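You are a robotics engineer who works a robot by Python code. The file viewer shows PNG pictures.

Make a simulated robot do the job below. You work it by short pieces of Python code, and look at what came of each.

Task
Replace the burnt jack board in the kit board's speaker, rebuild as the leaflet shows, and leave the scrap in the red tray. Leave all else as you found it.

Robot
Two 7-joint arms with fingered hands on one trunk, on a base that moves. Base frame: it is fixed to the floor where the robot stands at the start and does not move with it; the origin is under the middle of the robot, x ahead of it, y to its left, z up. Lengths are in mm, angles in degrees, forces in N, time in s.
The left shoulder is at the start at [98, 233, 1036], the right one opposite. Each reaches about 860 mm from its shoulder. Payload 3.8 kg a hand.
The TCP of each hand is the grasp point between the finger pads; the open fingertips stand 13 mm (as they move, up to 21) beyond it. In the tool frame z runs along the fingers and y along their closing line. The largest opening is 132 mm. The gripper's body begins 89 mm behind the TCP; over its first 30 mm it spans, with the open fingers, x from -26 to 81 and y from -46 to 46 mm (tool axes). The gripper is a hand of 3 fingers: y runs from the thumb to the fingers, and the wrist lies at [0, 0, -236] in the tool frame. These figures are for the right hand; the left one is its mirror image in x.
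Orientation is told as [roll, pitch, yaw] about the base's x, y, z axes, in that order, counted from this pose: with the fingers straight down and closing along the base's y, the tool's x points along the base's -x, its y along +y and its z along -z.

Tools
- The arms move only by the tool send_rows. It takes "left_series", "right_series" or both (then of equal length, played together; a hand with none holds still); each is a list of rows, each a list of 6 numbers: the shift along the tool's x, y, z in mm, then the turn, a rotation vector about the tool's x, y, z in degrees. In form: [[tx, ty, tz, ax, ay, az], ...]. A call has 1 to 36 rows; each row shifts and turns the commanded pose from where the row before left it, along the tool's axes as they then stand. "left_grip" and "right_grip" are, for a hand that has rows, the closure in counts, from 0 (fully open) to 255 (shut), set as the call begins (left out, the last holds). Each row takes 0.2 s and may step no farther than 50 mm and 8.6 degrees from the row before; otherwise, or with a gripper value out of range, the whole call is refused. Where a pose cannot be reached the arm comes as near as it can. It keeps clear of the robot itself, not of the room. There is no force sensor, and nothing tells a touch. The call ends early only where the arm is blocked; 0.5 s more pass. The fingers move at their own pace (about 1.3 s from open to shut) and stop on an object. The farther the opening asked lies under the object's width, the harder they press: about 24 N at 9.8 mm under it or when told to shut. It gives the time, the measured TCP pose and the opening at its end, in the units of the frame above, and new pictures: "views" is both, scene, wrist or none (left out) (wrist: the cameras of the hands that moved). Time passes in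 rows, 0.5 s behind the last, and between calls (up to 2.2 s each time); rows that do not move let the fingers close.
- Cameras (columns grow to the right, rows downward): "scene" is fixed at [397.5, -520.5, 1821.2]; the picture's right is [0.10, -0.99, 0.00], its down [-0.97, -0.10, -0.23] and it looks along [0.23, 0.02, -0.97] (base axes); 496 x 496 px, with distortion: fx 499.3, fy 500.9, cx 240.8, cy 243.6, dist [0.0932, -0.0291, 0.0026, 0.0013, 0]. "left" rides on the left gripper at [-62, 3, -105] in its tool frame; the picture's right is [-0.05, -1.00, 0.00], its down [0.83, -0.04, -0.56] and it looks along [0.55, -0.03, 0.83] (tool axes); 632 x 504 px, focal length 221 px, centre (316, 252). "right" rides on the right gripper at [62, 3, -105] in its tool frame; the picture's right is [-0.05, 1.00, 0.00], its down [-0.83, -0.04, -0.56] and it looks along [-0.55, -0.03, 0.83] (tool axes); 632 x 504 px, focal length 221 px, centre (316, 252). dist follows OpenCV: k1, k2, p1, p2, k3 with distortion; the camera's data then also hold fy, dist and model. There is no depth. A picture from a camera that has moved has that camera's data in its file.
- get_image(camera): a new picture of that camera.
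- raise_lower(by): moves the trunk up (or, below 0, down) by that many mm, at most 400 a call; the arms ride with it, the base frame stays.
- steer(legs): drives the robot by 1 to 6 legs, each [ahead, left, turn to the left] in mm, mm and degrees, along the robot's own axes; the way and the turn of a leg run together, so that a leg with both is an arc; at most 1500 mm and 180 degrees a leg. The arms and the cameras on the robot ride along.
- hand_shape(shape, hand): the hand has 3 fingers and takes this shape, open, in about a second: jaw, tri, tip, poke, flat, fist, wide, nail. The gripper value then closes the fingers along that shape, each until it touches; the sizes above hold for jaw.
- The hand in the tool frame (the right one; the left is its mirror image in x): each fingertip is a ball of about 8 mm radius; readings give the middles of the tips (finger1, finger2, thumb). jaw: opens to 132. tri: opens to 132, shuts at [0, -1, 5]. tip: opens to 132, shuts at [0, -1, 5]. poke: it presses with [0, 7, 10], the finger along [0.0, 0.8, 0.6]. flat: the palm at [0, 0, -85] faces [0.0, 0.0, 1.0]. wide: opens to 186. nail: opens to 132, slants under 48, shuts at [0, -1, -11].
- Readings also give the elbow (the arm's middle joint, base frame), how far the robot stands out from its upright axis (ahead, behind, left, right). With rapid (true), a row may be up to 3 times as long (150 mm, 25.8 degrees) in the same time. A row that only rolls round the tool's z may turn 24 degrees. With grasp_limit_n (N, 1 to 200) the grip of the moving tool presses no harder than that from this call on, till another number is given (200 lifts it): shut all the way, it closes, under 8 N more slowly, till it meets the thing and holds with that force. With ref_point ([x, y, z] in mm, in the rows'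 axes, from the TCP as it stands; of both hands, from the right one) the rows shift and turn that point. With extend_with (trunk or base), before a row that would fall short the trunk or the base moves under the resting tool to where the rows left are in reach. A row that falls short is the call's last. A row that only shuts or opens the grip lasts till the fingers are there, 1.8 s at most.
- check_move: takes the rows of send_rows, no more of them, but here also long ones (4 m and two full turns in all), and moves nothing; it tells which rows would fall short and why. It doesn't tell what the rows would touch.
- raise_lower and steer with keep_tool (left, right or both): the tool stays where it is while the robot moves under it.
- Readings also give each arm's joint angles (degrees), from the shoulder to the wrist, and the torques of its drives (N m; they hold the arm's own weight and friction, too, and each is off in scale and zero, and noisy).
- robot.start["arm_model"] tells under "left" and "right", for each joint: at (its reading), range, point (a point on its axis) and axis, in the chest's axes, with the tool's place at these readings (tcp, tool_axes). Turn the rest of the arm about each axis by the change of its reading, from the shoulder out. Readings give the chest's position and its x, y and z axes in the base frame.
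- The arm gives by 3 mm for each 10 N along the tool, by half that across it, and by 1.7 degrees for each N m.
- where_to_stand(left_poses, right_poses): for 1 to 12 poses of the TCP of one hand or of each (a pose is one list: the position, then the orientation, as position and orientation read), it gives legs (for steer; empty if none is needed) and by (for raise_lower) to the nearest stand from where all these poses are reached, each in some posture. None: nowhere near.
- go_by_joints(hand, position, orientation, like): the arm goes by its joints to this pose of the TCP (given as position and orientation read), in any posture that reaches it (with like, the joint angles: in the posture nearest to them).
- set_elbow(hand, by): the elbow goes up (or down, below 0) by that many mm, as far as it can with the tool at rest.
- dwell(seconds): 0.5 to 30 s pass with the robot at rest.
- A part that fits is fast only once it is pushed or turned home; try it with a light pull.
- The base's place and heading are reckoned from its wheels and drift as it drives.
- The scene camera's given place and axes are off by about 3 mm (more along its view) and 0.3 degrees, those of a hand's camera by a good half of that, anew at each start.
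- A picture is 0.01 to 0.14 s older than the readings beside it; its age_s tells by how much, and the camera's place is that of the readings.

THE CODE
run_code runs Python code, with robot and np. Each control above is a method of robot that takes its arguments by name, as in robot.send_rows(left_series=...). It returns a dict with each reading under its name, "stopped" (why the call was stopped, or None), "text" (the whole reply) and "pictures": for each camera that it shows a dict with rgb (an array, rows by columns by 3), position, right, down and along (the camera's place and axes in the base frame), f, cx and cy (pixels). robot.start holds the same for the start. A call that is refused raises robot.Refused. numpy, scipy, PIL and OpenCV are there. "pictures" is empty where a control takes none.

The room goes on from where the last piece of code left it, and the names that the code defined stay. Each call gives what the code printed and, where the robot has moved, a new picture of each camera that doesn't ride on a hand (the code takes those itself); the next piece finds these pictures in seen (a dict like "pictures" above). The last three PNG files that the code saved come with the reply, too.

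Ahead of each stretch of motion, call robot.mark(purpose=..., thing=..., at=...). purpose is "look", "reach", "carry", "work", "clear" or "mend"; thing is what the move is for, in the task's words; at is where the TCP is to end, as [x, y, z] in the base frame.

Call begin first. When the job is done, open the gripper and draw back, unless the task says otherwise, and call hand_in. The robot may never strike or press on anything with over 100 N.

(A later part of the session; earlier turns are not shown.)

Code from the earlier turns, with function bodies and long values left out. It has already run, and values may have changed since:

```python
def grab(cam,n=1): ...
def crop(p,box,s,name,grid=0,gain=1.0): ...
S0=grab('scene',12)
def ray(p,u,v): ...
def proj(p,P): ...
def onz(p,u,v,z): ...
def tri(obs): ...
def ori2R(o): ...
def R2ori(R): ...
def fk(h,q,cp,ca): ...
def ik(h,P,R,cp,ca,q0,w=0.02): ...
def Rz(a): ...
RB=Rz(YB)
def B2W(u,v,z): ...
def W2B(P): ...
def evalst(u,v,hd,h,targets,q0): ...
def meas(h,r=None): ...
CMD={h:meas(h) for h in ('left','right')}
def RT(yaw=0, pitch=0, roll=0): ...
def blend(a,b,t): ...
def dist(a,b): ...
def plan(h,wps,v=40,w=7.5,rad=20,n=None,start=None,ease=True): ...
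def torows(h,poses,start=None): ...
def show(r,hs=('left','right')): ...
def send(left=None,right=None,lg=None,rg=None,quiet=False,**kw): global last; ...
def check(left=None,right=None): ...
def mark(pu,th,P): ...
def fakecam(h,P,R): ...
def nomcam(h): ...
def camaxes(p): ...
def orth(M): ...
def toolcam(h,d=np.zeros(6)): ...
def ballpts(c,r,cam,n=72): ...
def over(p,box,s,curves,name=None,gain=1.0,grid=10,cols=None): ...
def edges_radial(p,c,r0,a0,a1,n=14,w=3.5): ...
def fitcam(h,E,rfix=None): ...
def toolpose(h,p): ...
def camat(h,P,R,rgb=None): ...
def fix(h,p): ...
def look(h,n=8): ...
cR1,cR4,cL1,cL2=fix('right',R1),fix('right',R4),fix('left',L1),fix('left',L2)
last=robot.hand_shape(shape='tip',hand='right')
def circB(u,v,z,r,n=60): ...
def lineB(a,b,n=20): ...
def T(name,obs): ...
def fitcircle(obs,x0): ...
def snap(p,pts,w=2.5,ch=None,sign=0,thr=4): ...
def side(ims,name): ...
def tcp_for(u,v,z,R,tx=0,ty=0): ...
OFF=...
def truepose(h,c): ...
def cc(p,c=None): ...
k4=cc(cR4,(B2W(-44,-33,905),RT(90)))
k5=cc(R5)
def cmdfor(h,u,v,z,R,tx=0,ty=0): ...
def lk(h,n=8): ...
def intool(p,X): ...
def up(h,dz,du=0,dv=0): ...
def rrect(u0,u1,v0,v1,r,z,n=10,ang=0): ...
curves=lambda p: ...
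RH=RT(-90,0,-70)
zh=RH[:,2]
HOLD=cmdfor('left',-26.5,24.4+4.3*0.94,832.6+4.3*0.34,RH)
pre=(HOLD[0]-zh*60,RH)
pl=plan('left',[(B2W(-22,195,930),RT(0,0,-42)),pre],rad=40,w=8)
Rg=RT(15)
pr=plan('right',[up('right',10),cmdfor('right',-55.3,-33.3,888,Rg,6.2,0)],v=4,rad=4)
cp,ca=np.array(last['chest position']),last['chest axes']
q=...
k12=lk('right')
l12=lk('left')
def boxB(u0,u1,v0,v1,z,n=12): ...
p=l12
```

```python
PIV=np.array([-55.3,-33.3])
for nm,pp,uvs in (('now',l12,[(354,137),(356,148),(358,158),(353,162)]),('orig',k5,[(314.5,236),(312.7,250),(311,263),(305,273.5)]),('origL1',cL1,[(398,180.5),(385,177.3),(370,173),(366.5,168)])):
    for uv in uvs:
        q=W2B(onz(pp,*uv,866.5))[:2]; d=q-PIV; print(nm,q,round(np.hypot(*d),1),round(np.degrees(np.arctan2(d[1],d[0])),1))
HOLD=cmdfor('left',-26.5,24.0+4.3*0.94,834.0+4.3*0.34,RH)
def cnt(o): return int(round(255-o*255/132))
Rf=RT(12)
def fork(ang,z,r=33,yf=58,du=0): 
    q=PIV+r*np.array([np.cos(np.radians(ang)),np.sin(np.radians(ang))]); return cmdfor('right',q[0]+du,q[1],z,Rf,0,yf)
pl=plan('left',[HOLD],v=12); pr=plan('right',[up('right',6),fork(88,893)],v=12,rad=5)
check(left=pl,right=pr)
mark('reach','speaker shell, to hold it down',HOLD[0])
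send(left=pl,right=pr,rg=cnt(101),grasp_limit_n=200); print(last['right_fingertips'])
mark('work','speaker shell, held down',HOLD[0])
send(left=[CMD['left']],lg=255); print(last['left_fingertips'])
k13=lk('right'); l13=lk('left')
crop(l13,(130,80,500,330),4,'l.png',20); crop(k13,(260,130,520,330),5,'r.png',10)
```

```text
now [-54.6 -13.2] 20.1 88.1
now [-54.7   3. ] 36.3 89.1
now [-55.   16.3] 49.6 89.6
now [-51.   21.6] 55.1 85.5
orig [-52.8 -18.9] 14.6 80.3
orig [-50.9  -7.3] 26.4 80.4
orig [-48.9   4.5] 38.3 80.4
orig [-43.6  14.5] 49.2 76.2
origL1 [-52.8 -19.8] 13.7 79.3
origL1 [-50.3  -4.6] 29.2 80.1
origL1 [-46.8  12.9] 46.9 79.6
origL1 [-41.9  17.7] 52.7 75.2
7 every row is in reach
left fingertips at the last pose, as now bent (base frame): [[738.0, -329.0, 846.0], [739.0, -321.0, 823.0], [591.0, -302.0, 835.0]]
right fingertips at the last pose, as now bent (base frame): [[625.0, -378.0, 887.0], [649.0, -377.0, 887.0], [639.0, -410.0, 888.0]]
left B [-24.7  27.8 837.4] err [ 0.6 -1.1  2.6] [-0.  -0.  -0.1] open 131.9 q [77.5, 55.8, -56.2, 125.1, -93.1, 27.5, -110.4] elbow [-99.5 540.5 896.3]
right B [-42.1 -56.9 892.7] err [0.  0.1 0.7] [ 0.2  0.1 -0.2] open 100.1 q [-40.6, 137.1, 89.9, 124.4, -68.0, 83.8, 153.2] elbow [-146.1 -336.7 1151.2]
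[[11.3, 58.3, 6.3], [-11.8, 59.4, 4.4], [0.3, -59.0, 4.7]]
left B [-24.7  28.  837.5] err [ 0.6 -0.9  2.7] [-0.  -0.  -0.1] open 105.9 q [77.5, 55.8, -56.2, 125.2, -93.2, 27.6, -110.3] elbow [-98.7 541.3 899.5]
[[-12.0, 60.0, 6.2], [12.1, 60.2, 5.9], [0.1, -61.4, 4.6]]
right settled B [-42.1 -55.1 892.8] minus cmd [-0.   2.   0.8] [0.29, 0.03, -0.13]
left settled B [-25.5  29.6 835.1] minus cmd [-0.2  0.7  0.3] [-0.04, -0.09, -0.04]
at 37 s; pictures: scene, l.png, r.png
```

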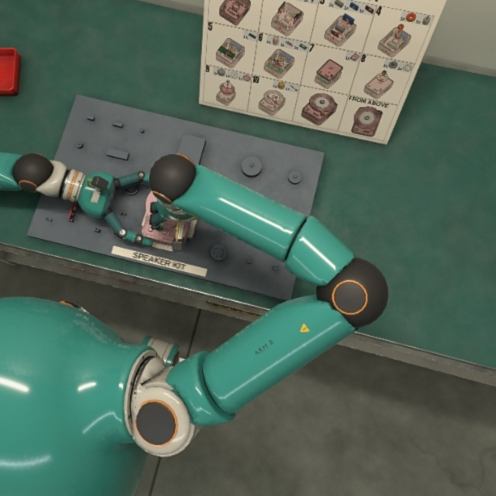

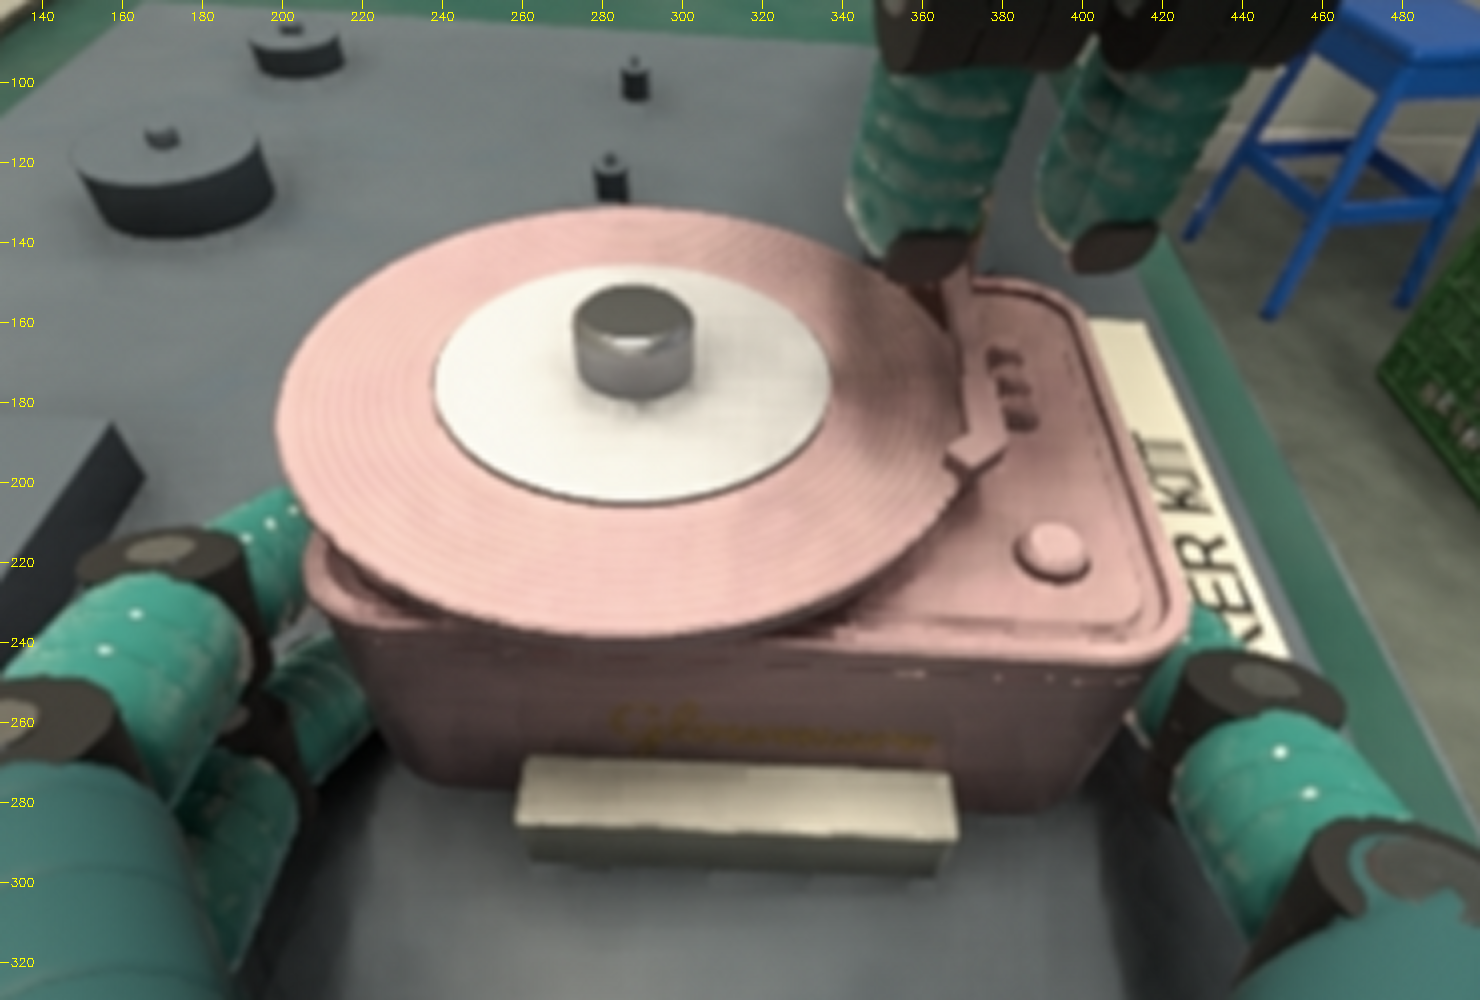

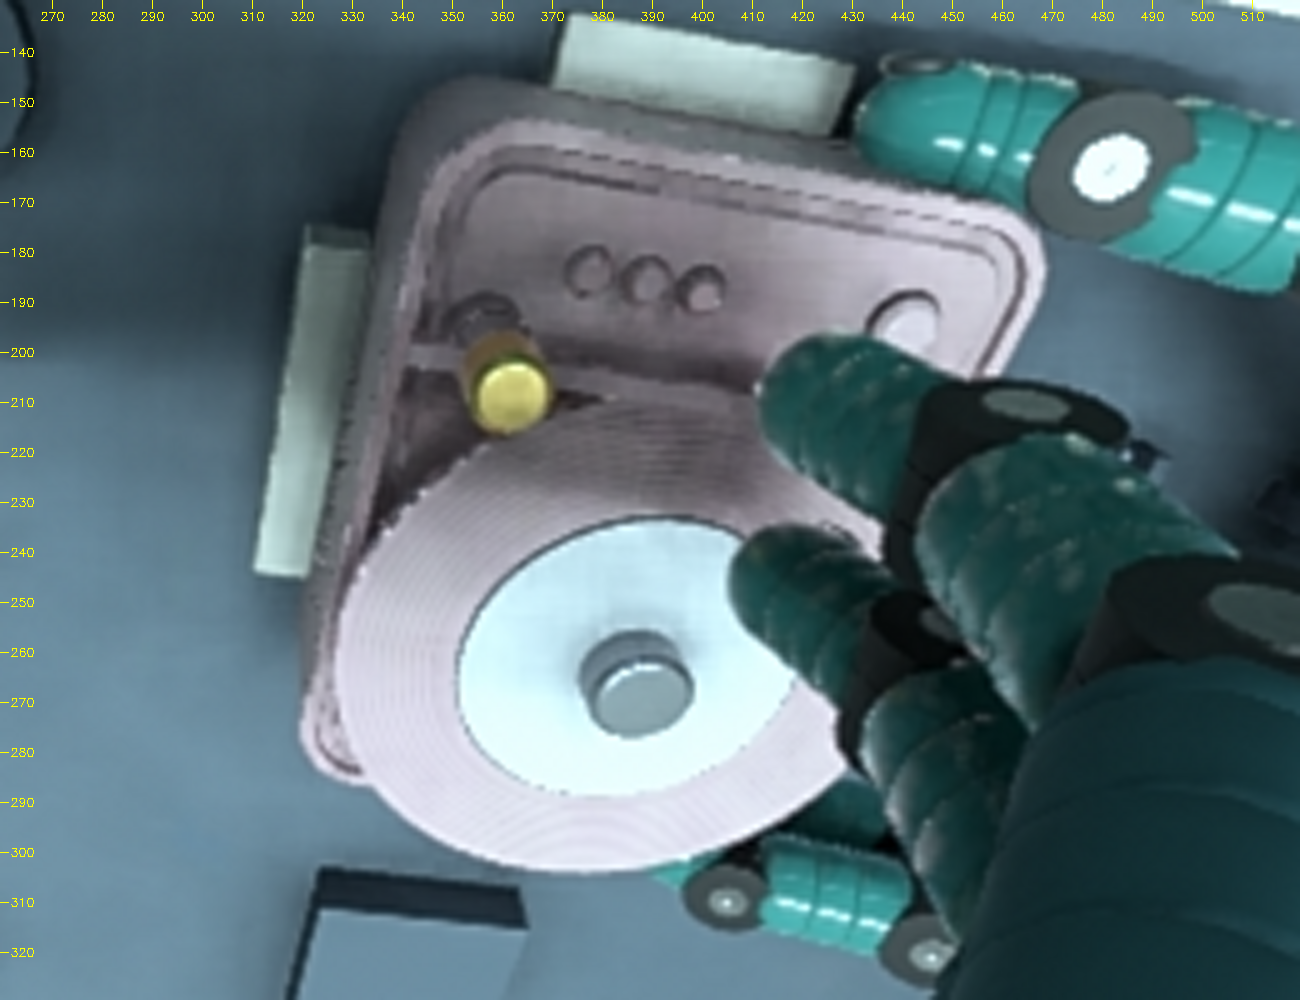

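```python
x=[-10,0.7,861.5,45.7]
for it in range(2):
    obs=[(p,snap(p,proj(p,circB(*x,n=90)),2,thr=10)) for p in (k4,k12,k13,l12,l13)]
    x=fitcircle(obs,x)
x=[-10,0.7,862.5,25.7]
for it in range(2):
    obs=[(p,snap(p,proj(p,circB(*x,n=90)),2,thr=10)) for p in (k4,k12,k13,l12,l13)]
    x=fitcircle(obs,x)
T('captop',[(k13,386.7,269),(l13,288,157.5),(k12,350.3,279)])
mark('work','tonearm, swung clear of the platter',fork(112,876.5)[0])
pr=plan('right',[fork(89,876.5)],v=8)
pr+=plan('right',[fork(a,876.5) for a in (95,101,107,112)],v=4,rad=0,start=pr[-1],ease=False)
pr+=plan('right',[fork(111,892),cmdfor('right',-10,0.7,893,Rf)],v=16,rad=10,start=pr[-1])
send(right=pr)
k14=lk('right'); l14=lk('left')
side([crop(l14,(180,110,440,300),3.5,None,20), crop(k14,(220,140,440,330),3.5,None,20)],'a.png')
```

```text
[-9.5, 1.28, 860.94, 46.1] rms 0.83
[-9.38, 1.38, 860.86, 46.17] rms 0.74
[-9.93, 1.18, 861.83, 26.03] rms 0.59
[-10.01, 1.18, 861.79, 26.05] rms 0.55
captop [-10.4   0.6 869.9] [0.6, 0.8, 0.8]
right B [-18.3 -11.7 893.1] err [ -8.3 -12.4   1.1] [ 0.2  0.2 -0.2] open 100.1 q [-39.9, 146.6, 89.8, 116.6, -67.7, 83.4, 154.9] elbow [-110.4 -296.9 1151.4]
right settled B [-18.2 -10.  893.7] minus cmd [ -8.2 -10.7   1.7] [0.21, 0.1, -0.2]
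left settled B [-25.2  29.6 835.1] minus cmd [0.1 0.7 0.3] [-0.03, -0.11, -0.0]
at 40 s; pictures: scene, a.png
```

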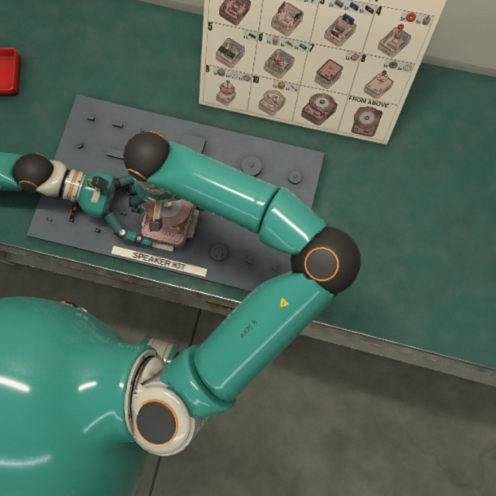

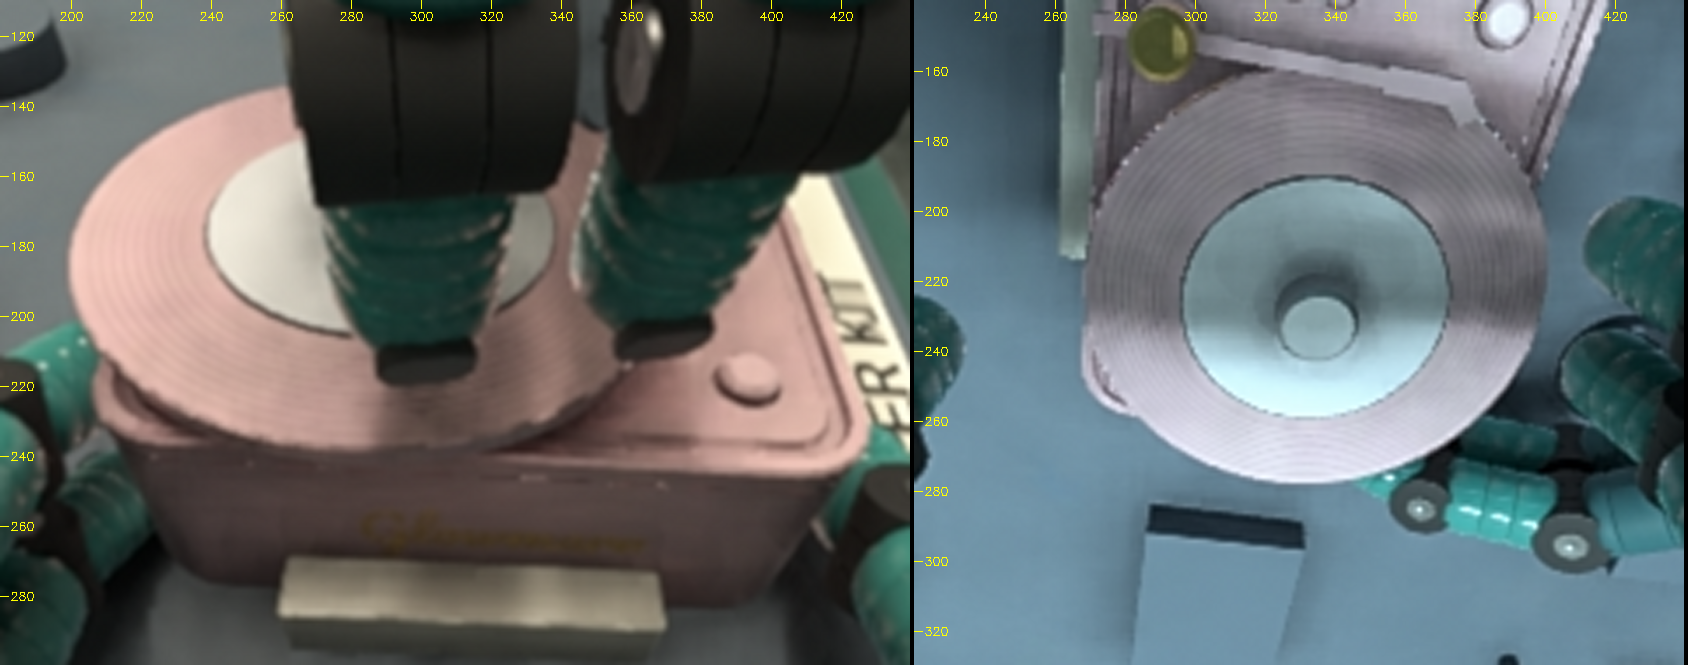

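```python
print(last['text'][-700:]); print(len(pr),[W2B(p[0]).round().tolist() for p in pr[-6:]])
for uv in [(305,152.3),(330,157),(355,161.5),(372,165)]:
    q=W2B(onz(camat('right',k14['P'] if 0 else toolpose('right',grab('right'))[0],k14['R']),*uv,867))[:2]; d=q-PIV; print(q,round(np.hypot(*d),1),round(np.degrees(np.arctan2(d[1],d[0])),1))
k14=look('right')
crop(k14,(262,125,402,190),10,'a.png',10,1.3)
```

```text
.3, 6.3], [-11.8, 59.4, 4.4], [0.3, -59.0, 4.7]]
right_joint angles: [-39.9, 146.6, 89.8, 116.6, -67.7, 83.4, 154.9]
right_joint torques: [10.37, -1.61, 5.42, -1.4, -0.04, -0.12, -0.02]
right_elbow: [536.6, -620.2, 1151.4]
right hand out of reach, approached as far as the arm can: row 14 (row 14: joint 2 at its end (1 is at the shoulder); short by 9.0 mm and 0.0 degrees)
right joints allow a turn about the tool's z of: [10.0, -320.0]
trunk travel left (down, up): [-325.0, 157.0]
robot x, y, heading: [285.3, -171.0, -7.7]
stands out: [471.0, 283.0, 492.0, 478.0]
chest position: [336.3, -176.9, 1025.2]
chest axes: [[0.8503, -0.112, -0.5142], [0.1306, 0.9914, 0.0001], [0.5098, -0.0672, 0.8577]]
15 [[-48.0, -50.0, 891.0], [-39.0, -37.0, 891.0], [-29.0, -25.0, 892.0], [-20.0, -12.0, 892.0], [-13.0, -3.0, 892.0], [-10.0, 1.0, 892.0]]
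[-56.5 -24.4] 9.0 97.6
[-56.3 -10.1] 23.3 92.5
[-56.2   4.6] 37.9 91.4
[-55.9  14.8] 48.1 90.7
right settled B [-18.2 -10.  893.7] minus cmd [ -8.2 -10.7   1.7] [0.21, 0.1, -0.2]
at 40 s; pictures: a.png
```

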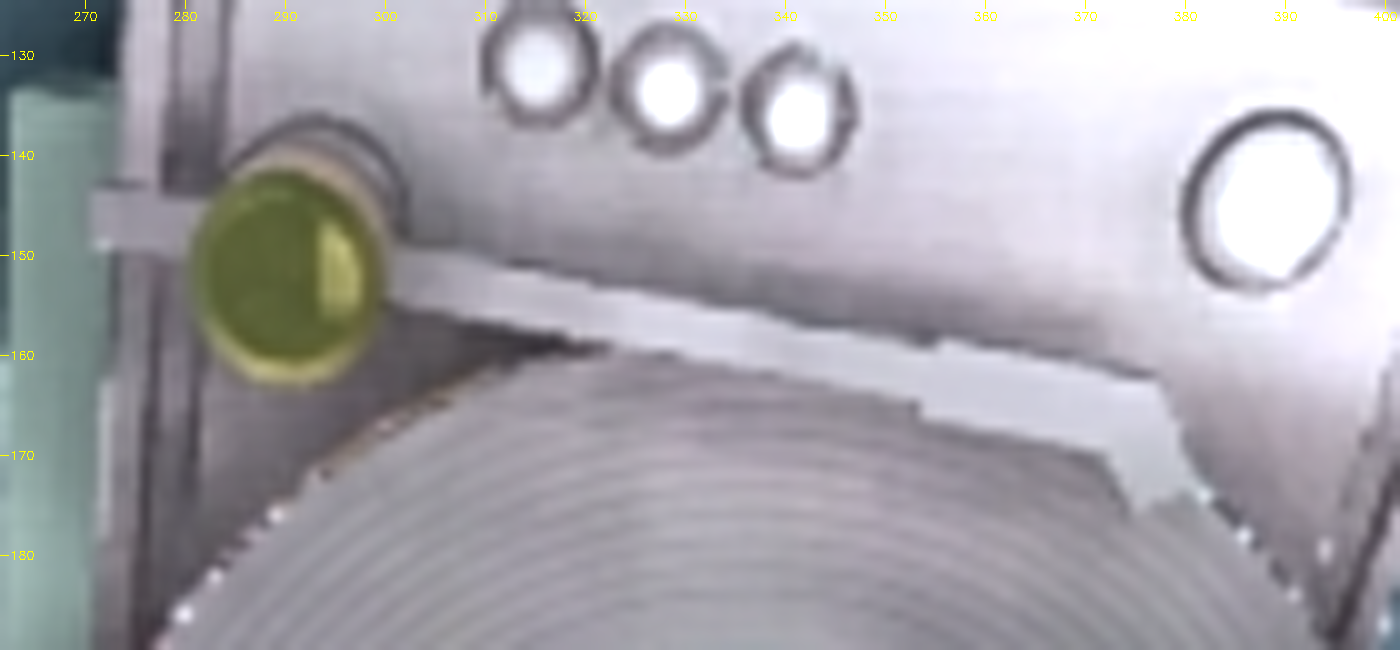

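```python
CMD['right']=pr[13]
Rg=RT(22)
mark('reach','gold cap of the tonearm',cmdfor('right',*PIV,875.5,Rg,6.2,0)[0])
send(right=plan('right',[cmdfor('right',*PIV,892,Rg,6.2,0)],v=14),rg=226)
k15=look('right')
crop(k15,(270,170,400,260),8,'a.png',10,1.2)
```

```text
right B [-54.3 -37.2 892.5] err [-4.7 -6.2  1.5] [ 0.2 -0.1 -0.1] open 25.1 q [-38.8, 139.4, 89.9, 126.2, -67.2, 82.7, 147.5] elbow [-134.8 -326.3 1152.1]
right settled B [-54.5 -38.9 891.6] minus cmd [-5.  -7.9  0.6] [0.33, -0.14, -0.35]
at 42 s; pictures: scene, a.png
```

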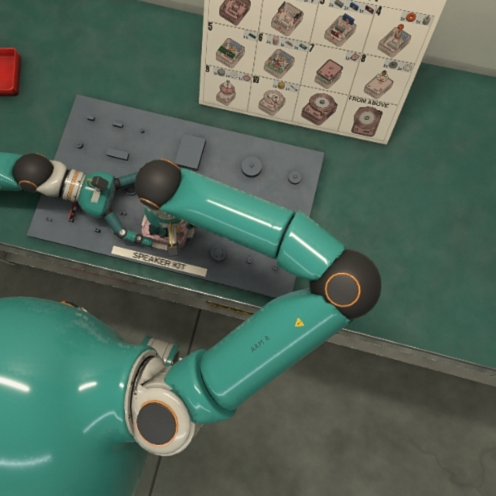

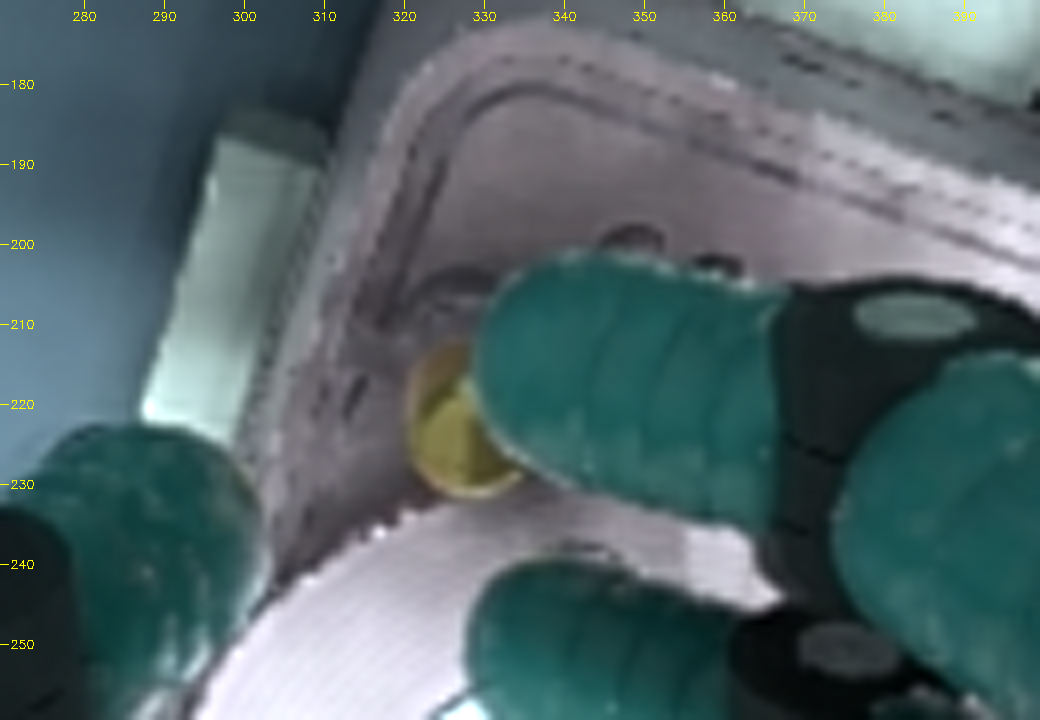

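```python
CMD['right']=(CMD['right'][0]+RB@np.array([-5.0,-7.3,0]),CMD['right'][1])
k15=cc(k15,CMD['right']); X=onz(k15,328.3,224.5,875.4); print(W2B(X),intool(k15,X))
g=W2B(X)
A_gold=cmdfor('right',g[0],g[1],875.7,Rg,6.2,0)
send(right=plan('right',[(A_gold[0]+[0,0,12],Rg),A_gold],v=5,rad=3)); print(last['right_fingertips'])
k16=lk('right'); l16=lk('left')
side([crop(k16,(290,195,360,260),10,None,5,1.3), crop(l16,(330,100,420,190),8,None,10)],'a.png')
```

```text
[-56.6 -32.9 875.4] [-0.   5.7 16.6]
right B [-50.  -31.  875.1] err [ 0.8 -0.4  0.4] [ 0.1 -0.1 -0.2] open 14.7 q [-41.0, 141.4, 89.5, 125.9, -69.6, 81.1, 148.7] elbow [-128.3 -317.6 1142.7]
[[11.8, 14.9, 5.0], [-11.6, 16.1, 4.5], [0.4, -17.4, 3.9]]
right settled B [-50.6 -30.6 875.8] minus cmd [ 0.2 -0.   1.1] [0.33, -0.12, -0.33]
left settled B [-25.2  29.6 835. ] minus cmd [0.1 0.7 0.2] [-0.04, -0.11, 0.01]
at 44 s; pictures: scene, a.png
```

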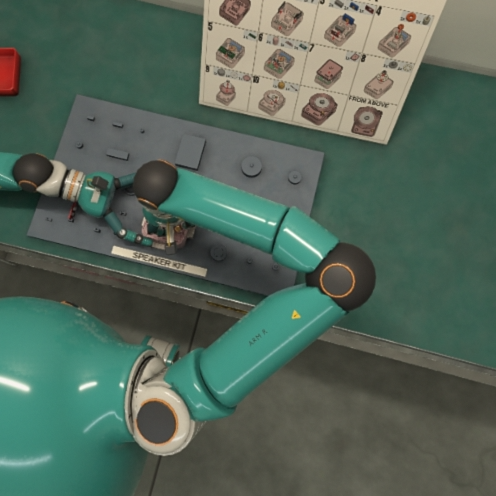

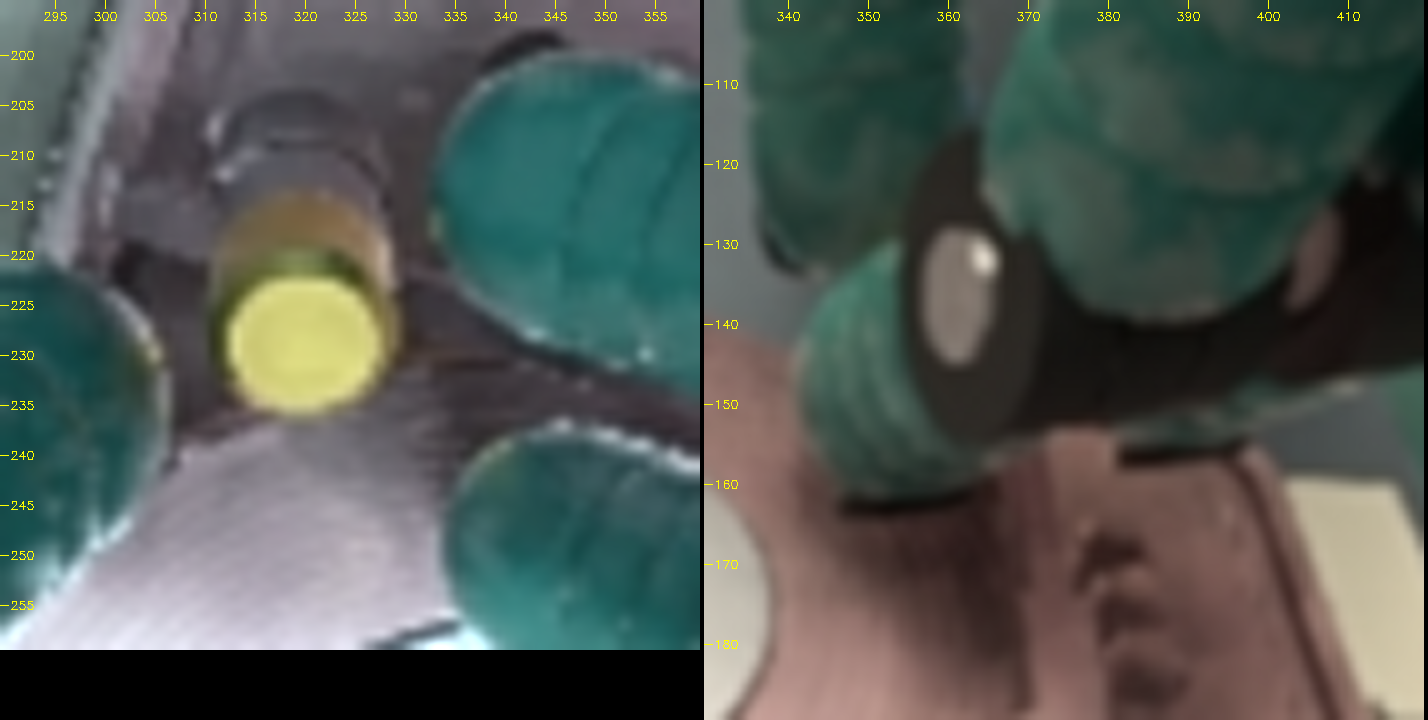

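```python
OFF['right']=(np.array([0.2,0,0.9]),np.array([0.27,-0.12,-0.28]))
k16=cc(k16); X=onz(k16,320,229,875.4); t=intool(k16,X); print(W2B(X),t)
mark('work','gold cap of the tonearm',A_gold[0])
A_gold=(A_gold[0]+Rg@np.array([t[0]-6.2,t[1]-0.0,0]),Rg)
send(right=[A_gold]*4,rg=252); print(last['right_fingertips'])
k17=lk('right')
crop(k17,(290,195,360,260),10,'a.png',5,1.3)
```

```text
[-56.1 -32.3 875.4] [5.7 0.5 0.2]
right B [-50.9 -30.8 875. ] err [-0.4 -0.8  0.3] [ 0.1 -0.1 -0.1] open 3.4 q [-40.9, 141.5, 89.5, 125.8, -69.7, 81.1, 148.7] elbow [-127.8 -317.9 1144.6]
[[12.1, 10.5, 4.2], [-11.6, 1.3, 1.9], [0.6, -8.3, 2.8]]
right settled B [-48.8 -30.7 874.9] minus cmd [ 1.8 -0.8  0.2] [0.27, -0.19, -0.19]
at 45 s; pictures: scene, a.png
```

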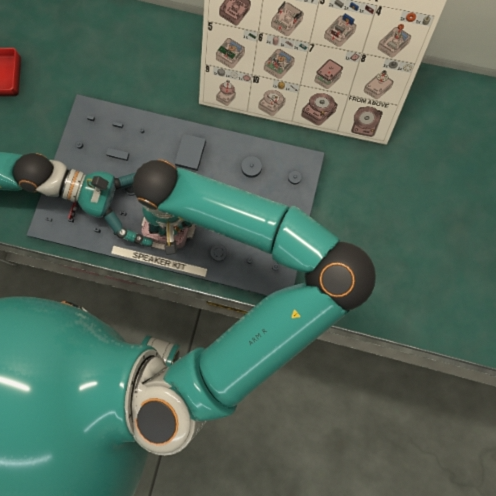

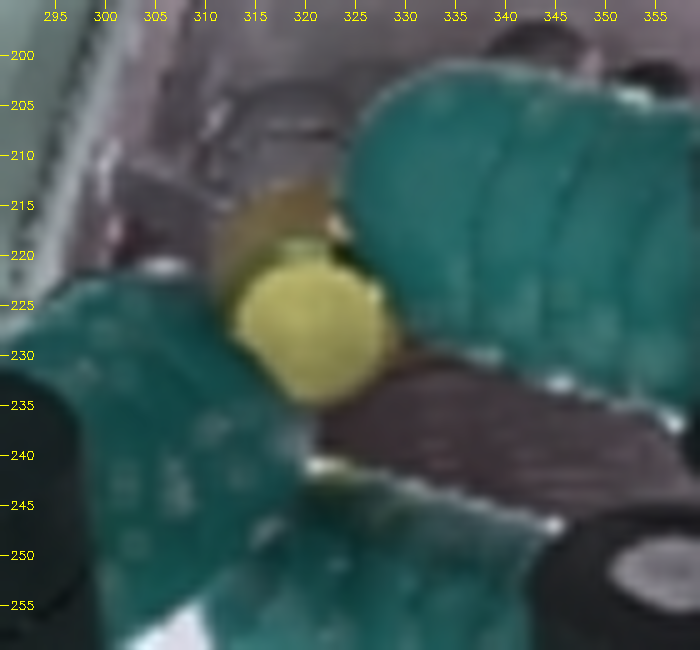

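```python
A_gold=CMD['right']
mark('work','gold cap of the tonearm',up('right',9)[0])
send(right=plan('right',[up('right',9)],v=1.5,ease=False)); print(last['right_fingertips'])
k18=lk('right'); l18=lk('left')
side([crop(k18,(290,185,360,260),9,None,5,1.3), crop(l18,(190,100,440,310),3.5,None,10)],'a.png')
```

```text
right B [-50.3 -30.  883.9] err [ 0.2 -0.   0.2] [ 0.1 -0.1 -0.1] open 0.0 q [-39.7, 141.4, 90.0, 125.3, -68.2, 82.1, 148.4] elbow [-131.4 -318.5 1148.8]
[[11.9, -4.4, -0.2], [-11.6, 1.3, 1.9], [-0.4, 0.4, 2.1]]
right settled B [-51.1 -29.4 885.5] minus cmd [-0.5  0.6  1.8] [0.31, -0.16, -0.39]
left settled B [-25.2  29.6 835. ] minus cmd [0.1 0.7 0.2] [-0.04, -0.11, 0.02]
at 47 s; pictures: scene, a.png
```

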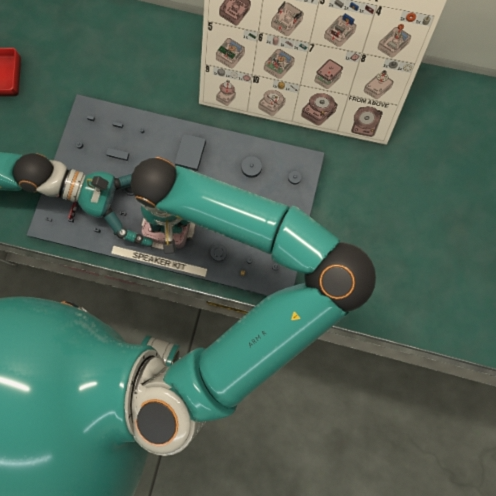

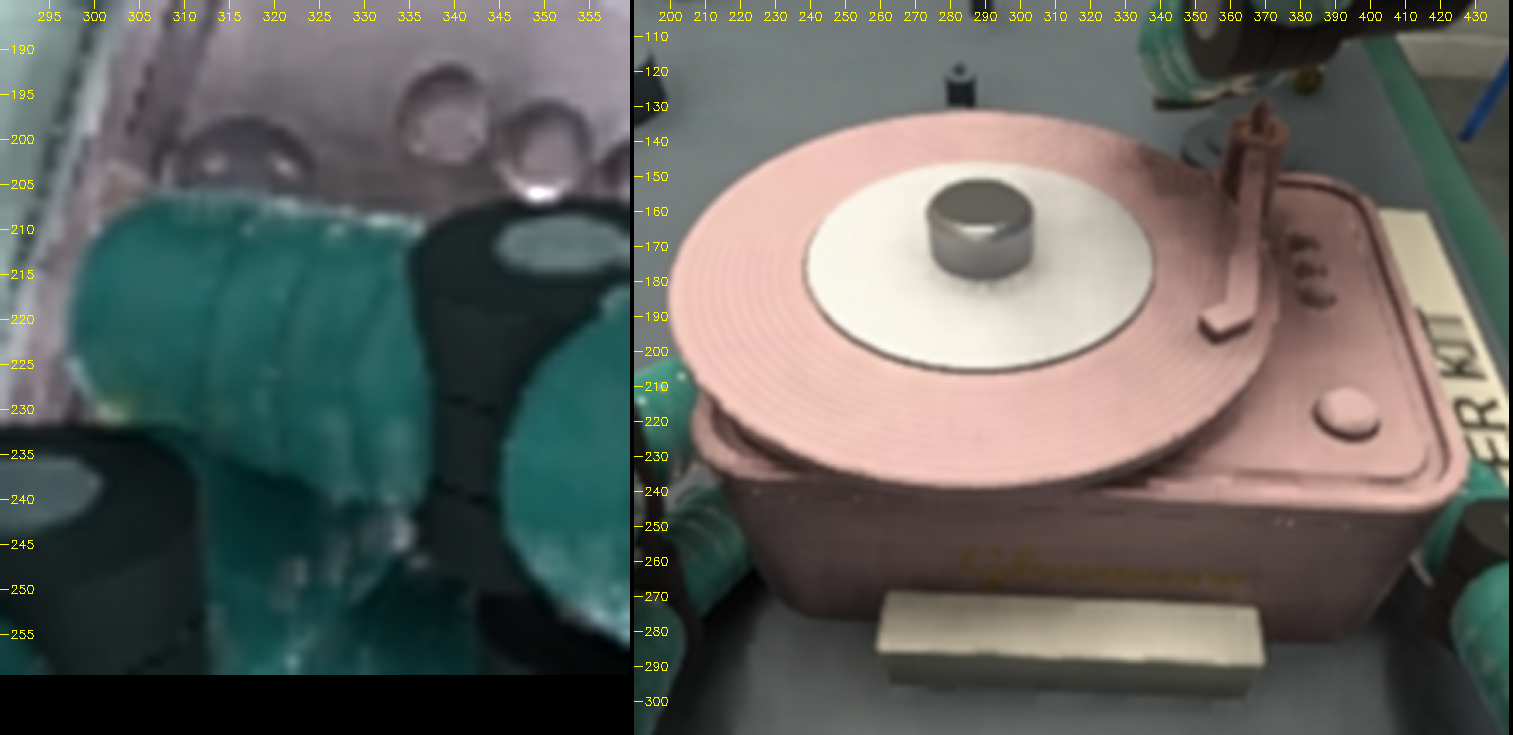

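```python
S=grab('scene',8)
side([crop(S,(205,240,285,300),9,None,10), crop(l18,(360,100,410,150),11,None,5,1.3)],'a.png')
crop(k18,(0,0,632,504),2,'r.png',20)
print(W2B(onz(S,242.7,273,817)), W2B(onz(S0,249.3,259.5,822)),W2B(onz(l18,382.5,122,817)))
```

```text
[ -93.9 -180.1  817. ] [ -64.5 -186.7  822. ] [-102.5 -172.6  817. ]
at 47 s; pictures: a.png, r.png
```

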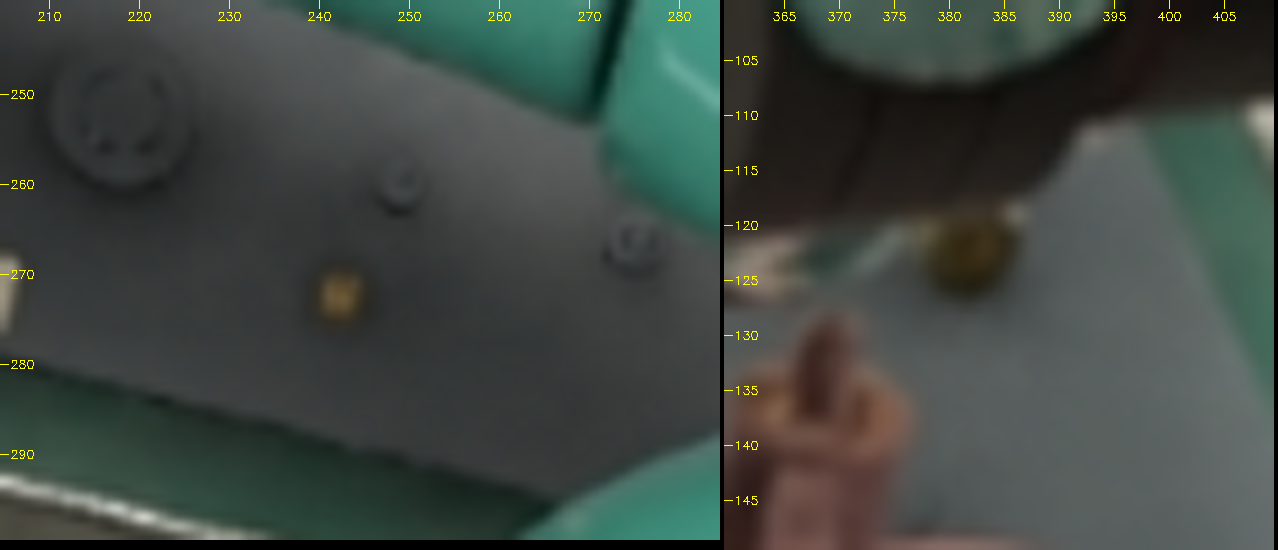

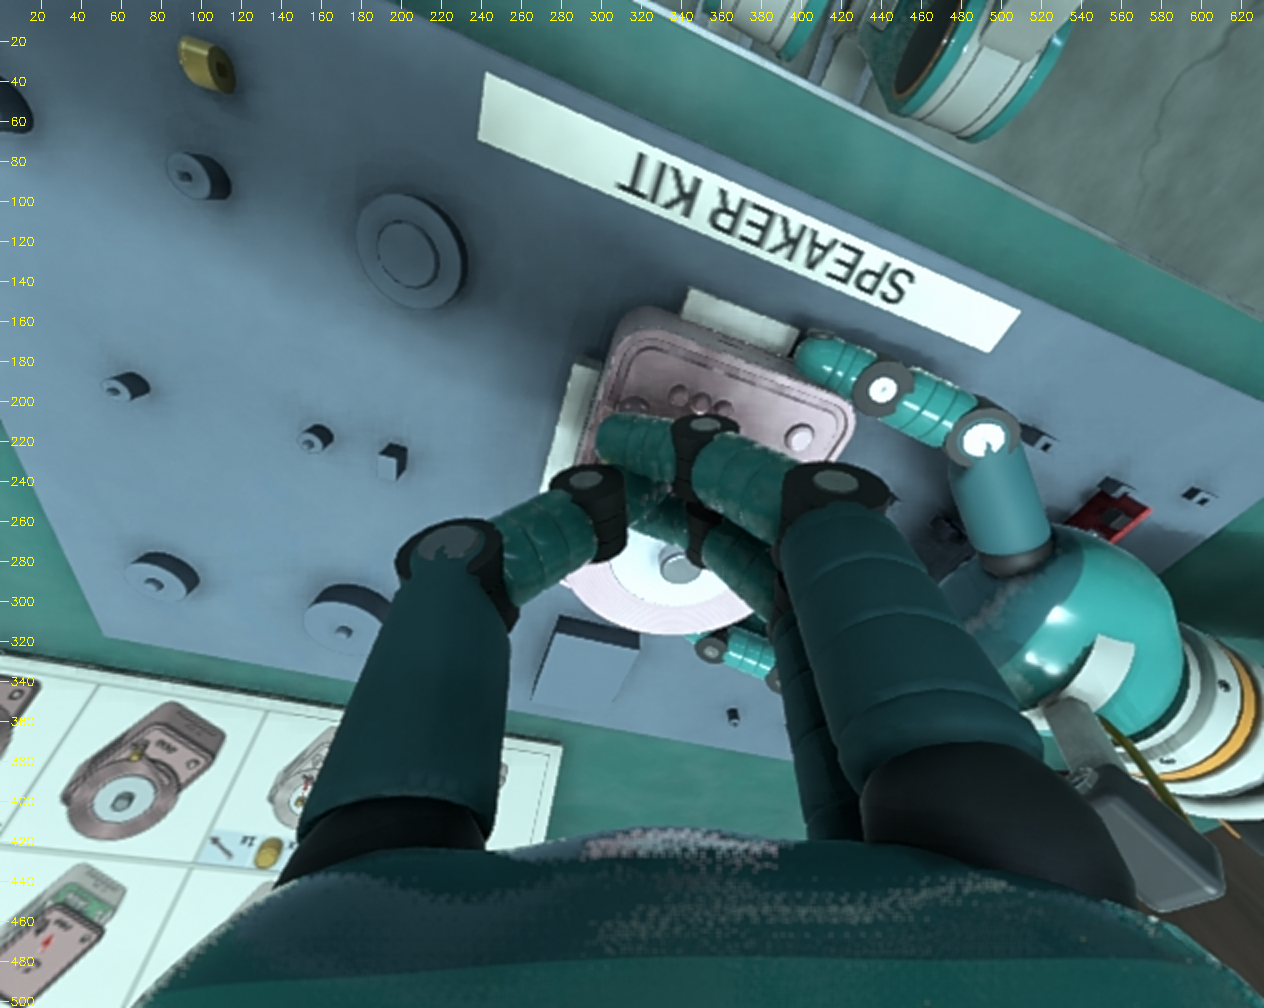

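```python
k18=lk('right',16); l18=lk('left',16)
side([crop(k18,(72,8,128,108),10,None,10,1.4),crop(k18,(42,175,86,210),12,None,10,1.4), crop(l18,(350,120,390,160),14,None,5,1.6)],'a.png')
```

```text
right settled B [-51.1 -29.4 885.5] minus cmd [-0.5  0.6  1.8] [0.31, -0.16, -0.39]
left settled B [-25.2  29.6 835. ] minus cmd [0.1 0.7 0.2] [-0.04, -0.11, 0.02]
at 47 s; pictures: a.png
```

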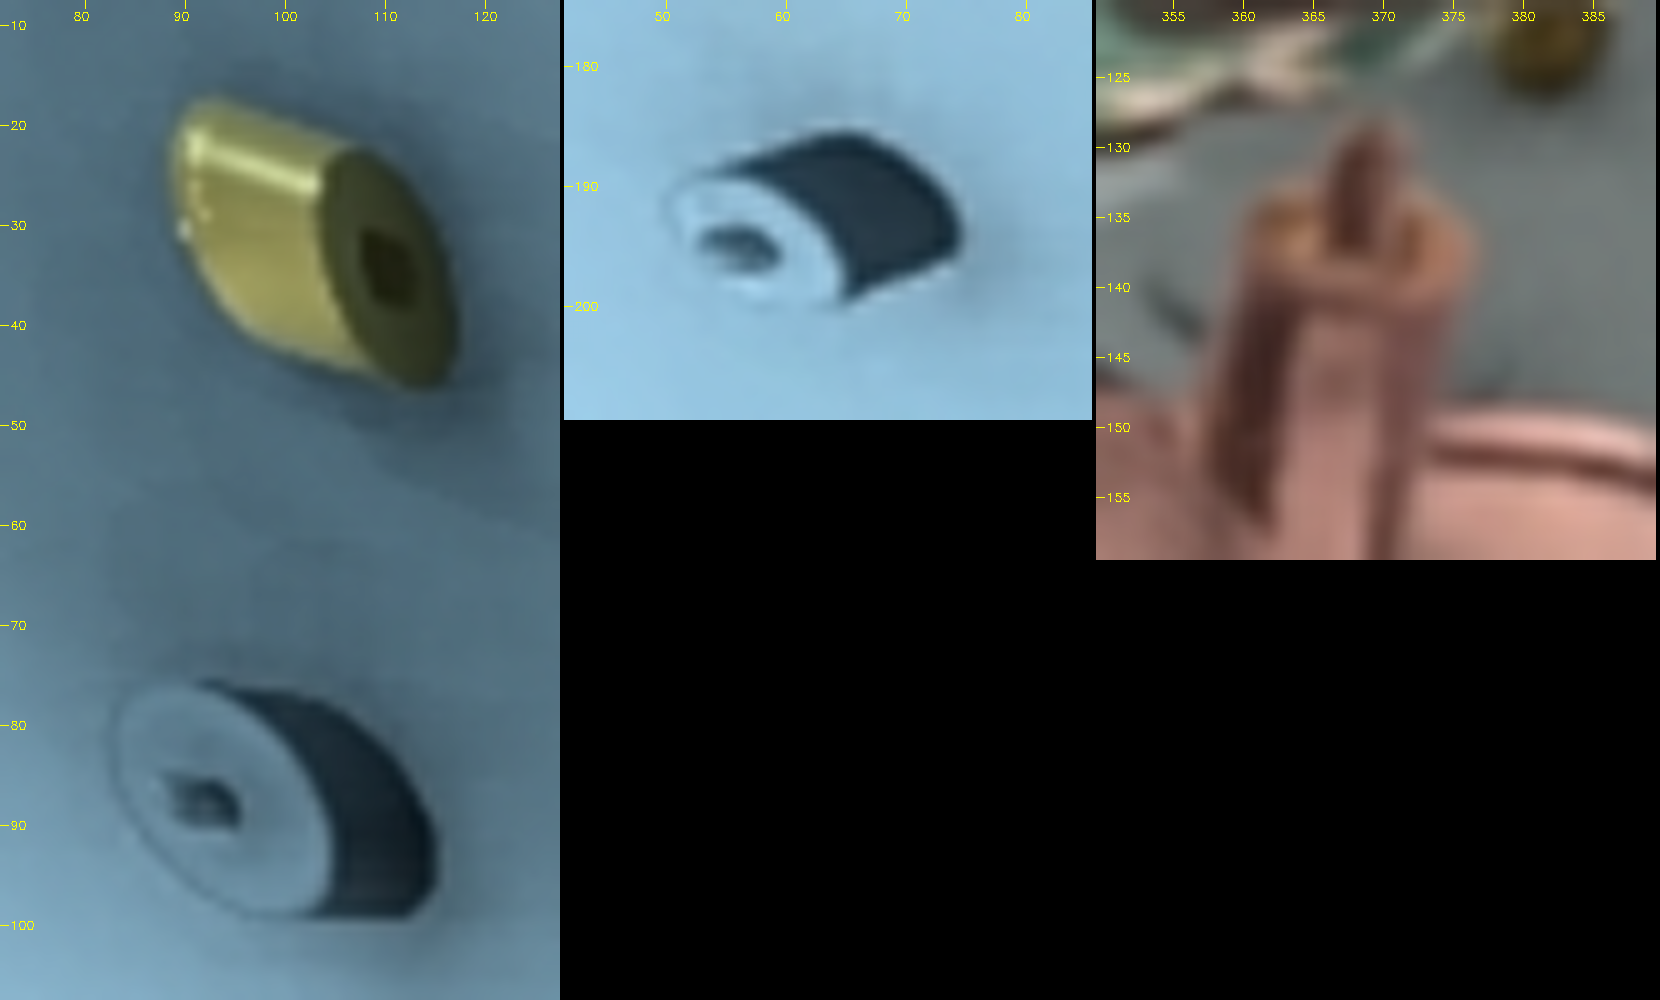

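```python
ZB=812.5
c1=W2B(onz(k18,110.4,34.3,ZB+5.1)); print('bore centre',c1)
def lyingcap(u,v,ang,zb=ZB,r=5.1,L=8.5):
    a=np.array([np.cos(np.radians(ang)),np.sin(np.radians(ang)),0]); b=np.array([-a[1],a[0],0]); c=np.array([u,v,zb+r]); t=np.linspace(0,2*np.pi,40)
    return [np.array([B2W(*(c-a*s+rr*(b*np.cos(x)+np.array([0,0,1])*np.sin(x)))) for x in t]) for s,rr in ((0,r),(L-1,r),(L,r-1))]
over(k18,(78,8,128,58),14,[proj(k18,c) for c in lyingcap(c1[0],c1[1],90)],'a.png',1.4,5)
cp,ca=np.array(last['chest position']),last['chest axes']
q0=np.array(last['right_joint angles'])
for P in [(-100,-170,900),(-110,-220,920),(-110,-260,930)]:
    qa,e=ik('right',B2W(*P),RT(10),cp,ca,q0,0.3); print(P,qa,round(e,1))
qn=np.array([135,60,-80,125,-65,85,150.])
for n,P,y in [('push',(-103,-165,825),0),('arm',(-52,-15,870),80),('arm2',(-52,-15,870),260),('plat',(-10,1,865),0),('plat',(-10,1,865),180),('lidh',(127,-6,830),0),('lidh',(127,-6,830),180),('plath',(127,-141,835),0),('jack',(-72,0,840),90)]:
    qq=qn.copy(); qq[6]=150-y
    qb,e=ik('right',B2W(*P),RT(y),cp,ca,qq,0.1); print(n,y,qb,round(e,1),W2B(fk('right',qb,cp,ca)[2][3]))
    if n=='push': qpush=qb
qb,e=ik('right',B2W(-103,-165,880),RT(0),cp,ca,qpush,0.3)
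for qa_ in (q0,ik('right',B2W(-90,-130,920),RT(10),cp,ca,q0,0.3)[0]):
    print([W2B(fk('right',qa_+(qb-qa_)*t,cp,ca)[0]).round().tolist() for t in np.linspace(0,1,9)])
```

```text
bore centre [-102.2 -173.2  817.6]
(-100, -170, 900) [-39.2 111.   90.6 136.4 -66.   90.7 142.6] 0.9
(-110, -220, 920) [-38.3 101.8  92.6 134.1 -64.4  97.2 132.9] 1.3
(-110, -260, 930) [-38.4  96.7  93.  130.1 -65.4 101.1 124.6] 1.4
push 0 [ 170.   104.9 -140.2  144.   -80.7   75.6  153.5] 14.6 [-238.1 -415.1 1134.4]
arm 80 [133.9  72.5 -84.6 134.  -72.1  81.6  99.5] 0.1 [ -82.7 -310.5 1140.7]
arm2 260 [133.9  72.5 -84.6 134.  -72.1  81.6 -80.5] 0.1 [ -82.7 -310.4 1140.8]
plat 0 [143.5  67.6 -99.2 124.8 -70.3  74.4 172. ] 0.5 [ -77.1 -282.  1171.6]
plat 180 [132.8  67.9 -86.  124.8 -73.7  82.   -5.4] 0.1 [ -65.8 -290.8 1134.8]
lidh 0 [127.1  59.1 -89.6  95.  -77.2  81.7 152.5] 0.1 [ -35.2 -254.7 1103. ]
lidh 180 [127.1  59.1 -89.6  95.  -77.2  81.7 -27.5] 0.1 [ -35.1 -254.6 1103. ]
plath 0 [123.8  77.4 -89.6  98.5 -77.4  82.6 137.5] 0.1 [ -94.3 -339.7 1103.4]
jack 90 [131.2  68.4 -85.9 137.8 -77.1  78.6  96.8] 0.2 [ -65.9 -294.4 1128.7]
[[-50.0, -29.0, 885.0], [-30.0, -106.0, 904.0], [-26.0, -179.0, 928.0], [-36.0, -229.0, 936.0], [-50.0, -249.0, 926.0], [-59.0, -239.0, 907.0], [-68.0, -210.0, 891.0], [-80.0, -181.0, 883.0], [-98.0, -166.0, 881.0]]
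[[-90.0, -130.0, 920.0], [-85.0, -156.0, 914.0], [-81.0, -180.0, 910.0], [-78.0, -196.0, 904.0], [-76.0, -201.0, 897.0], [-77.0, -196.0, 891.0], [-80.0, -185.0, 886.0], [-87.0, -173.0, 883.0], [-98.0, -166.0, 881.0]]
at 47 s; pictures: a.png
```

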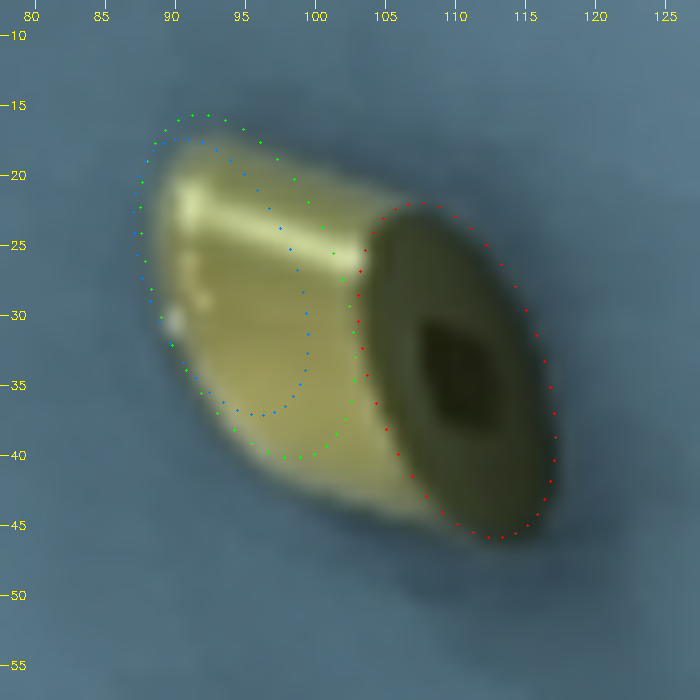

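```python
Rp=RT(3,-12,8)
THUMB=lambda o: np.array([0,-(o/2+9.2),3.6])
def thumb_at(u,v,z,R,o=30): return (B2W(u,v,z)-R@THUMB(o)-RB@OFF['right'][0],R)
Pp=thumb_at(-101.5,-192,858,Rp)
qb,e=ik('right',*Pp,cp,ca,np.array([150,85,-105,130,-70,85,150.]),0.2); print(qb,e)
qc,e=ik('right',*thumb_at(-101.5,-192,821,Rp),cp,ca,qb,0.3); print(qc,e)
mark('mend','gold cap that fell on the board',Pp[0])
send(right=plan('right',[up('right',18),(B2W(-85,-135,915),RT(8,-8,5))],rad=15,v=30),rg=cnt(30))
last=robot.go_by_joints(hand='right',position=[float(x) for x in Pp[0]],orientation=[float(x) for x in R2ori(Pp[1])],like=[float(x) for x in qb])
CMD['right']=Pp; show(last,['right']); print(last['text'][-300:])
k19=look('right',12)
crop(k19,(200,120,440,300),5,'a.png',10,1.2)
```

```text
[ 146.3  109.1 -109.1  136.1  -62.    84.7  138.7] 0.3625796108923403
[ 142.   108.  -112.7  137.2  -67.4   78.6  138. ] 0.2726538659348347
right B [ -85.3 -135.7  916. ] err [-0.3 -0.7  1. ] [ 0.  -0.2 -0.1] open 30.3 q [-38.9, 118.7, 89.7, 126.7, -57.1, 90.4, 142.3] elbow [-224.6 -403.6 1132.9]
right B [-101.3 -168.1  864.1] err [ 0.9  0.5 -0.1] [-0.2 -0.4 -0.1] open 30.3 q [100.6, 108.8, -60.8, 136.1, -59.5, 85.1, 139.5] elbow [-249.9 -425.8 1117.5]
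.05]
right_elbow: [380.3, -728.1, 1117.5]
trunk travel left (down, up): [-326.0, 155.0]
robot x, y, heading: [285.3, -171.0, -7.7]
stands out: [471.0, 283.0, 492.0, 614.0]
chest position: [336.8, -178.6, 1025.3]
chest axes: [[0.8508, -0.1121, -0.5134], [0.1306, 0.9914, 0.0], [0.509, -0.067, 0.8582]]
right settled B [-102.2 -169.1  865. ] minus cmd [ 0.  -0.5  0.7] [-0.19, -0.38, 0.01]
at 56 s; pictures: scene, a.png
```

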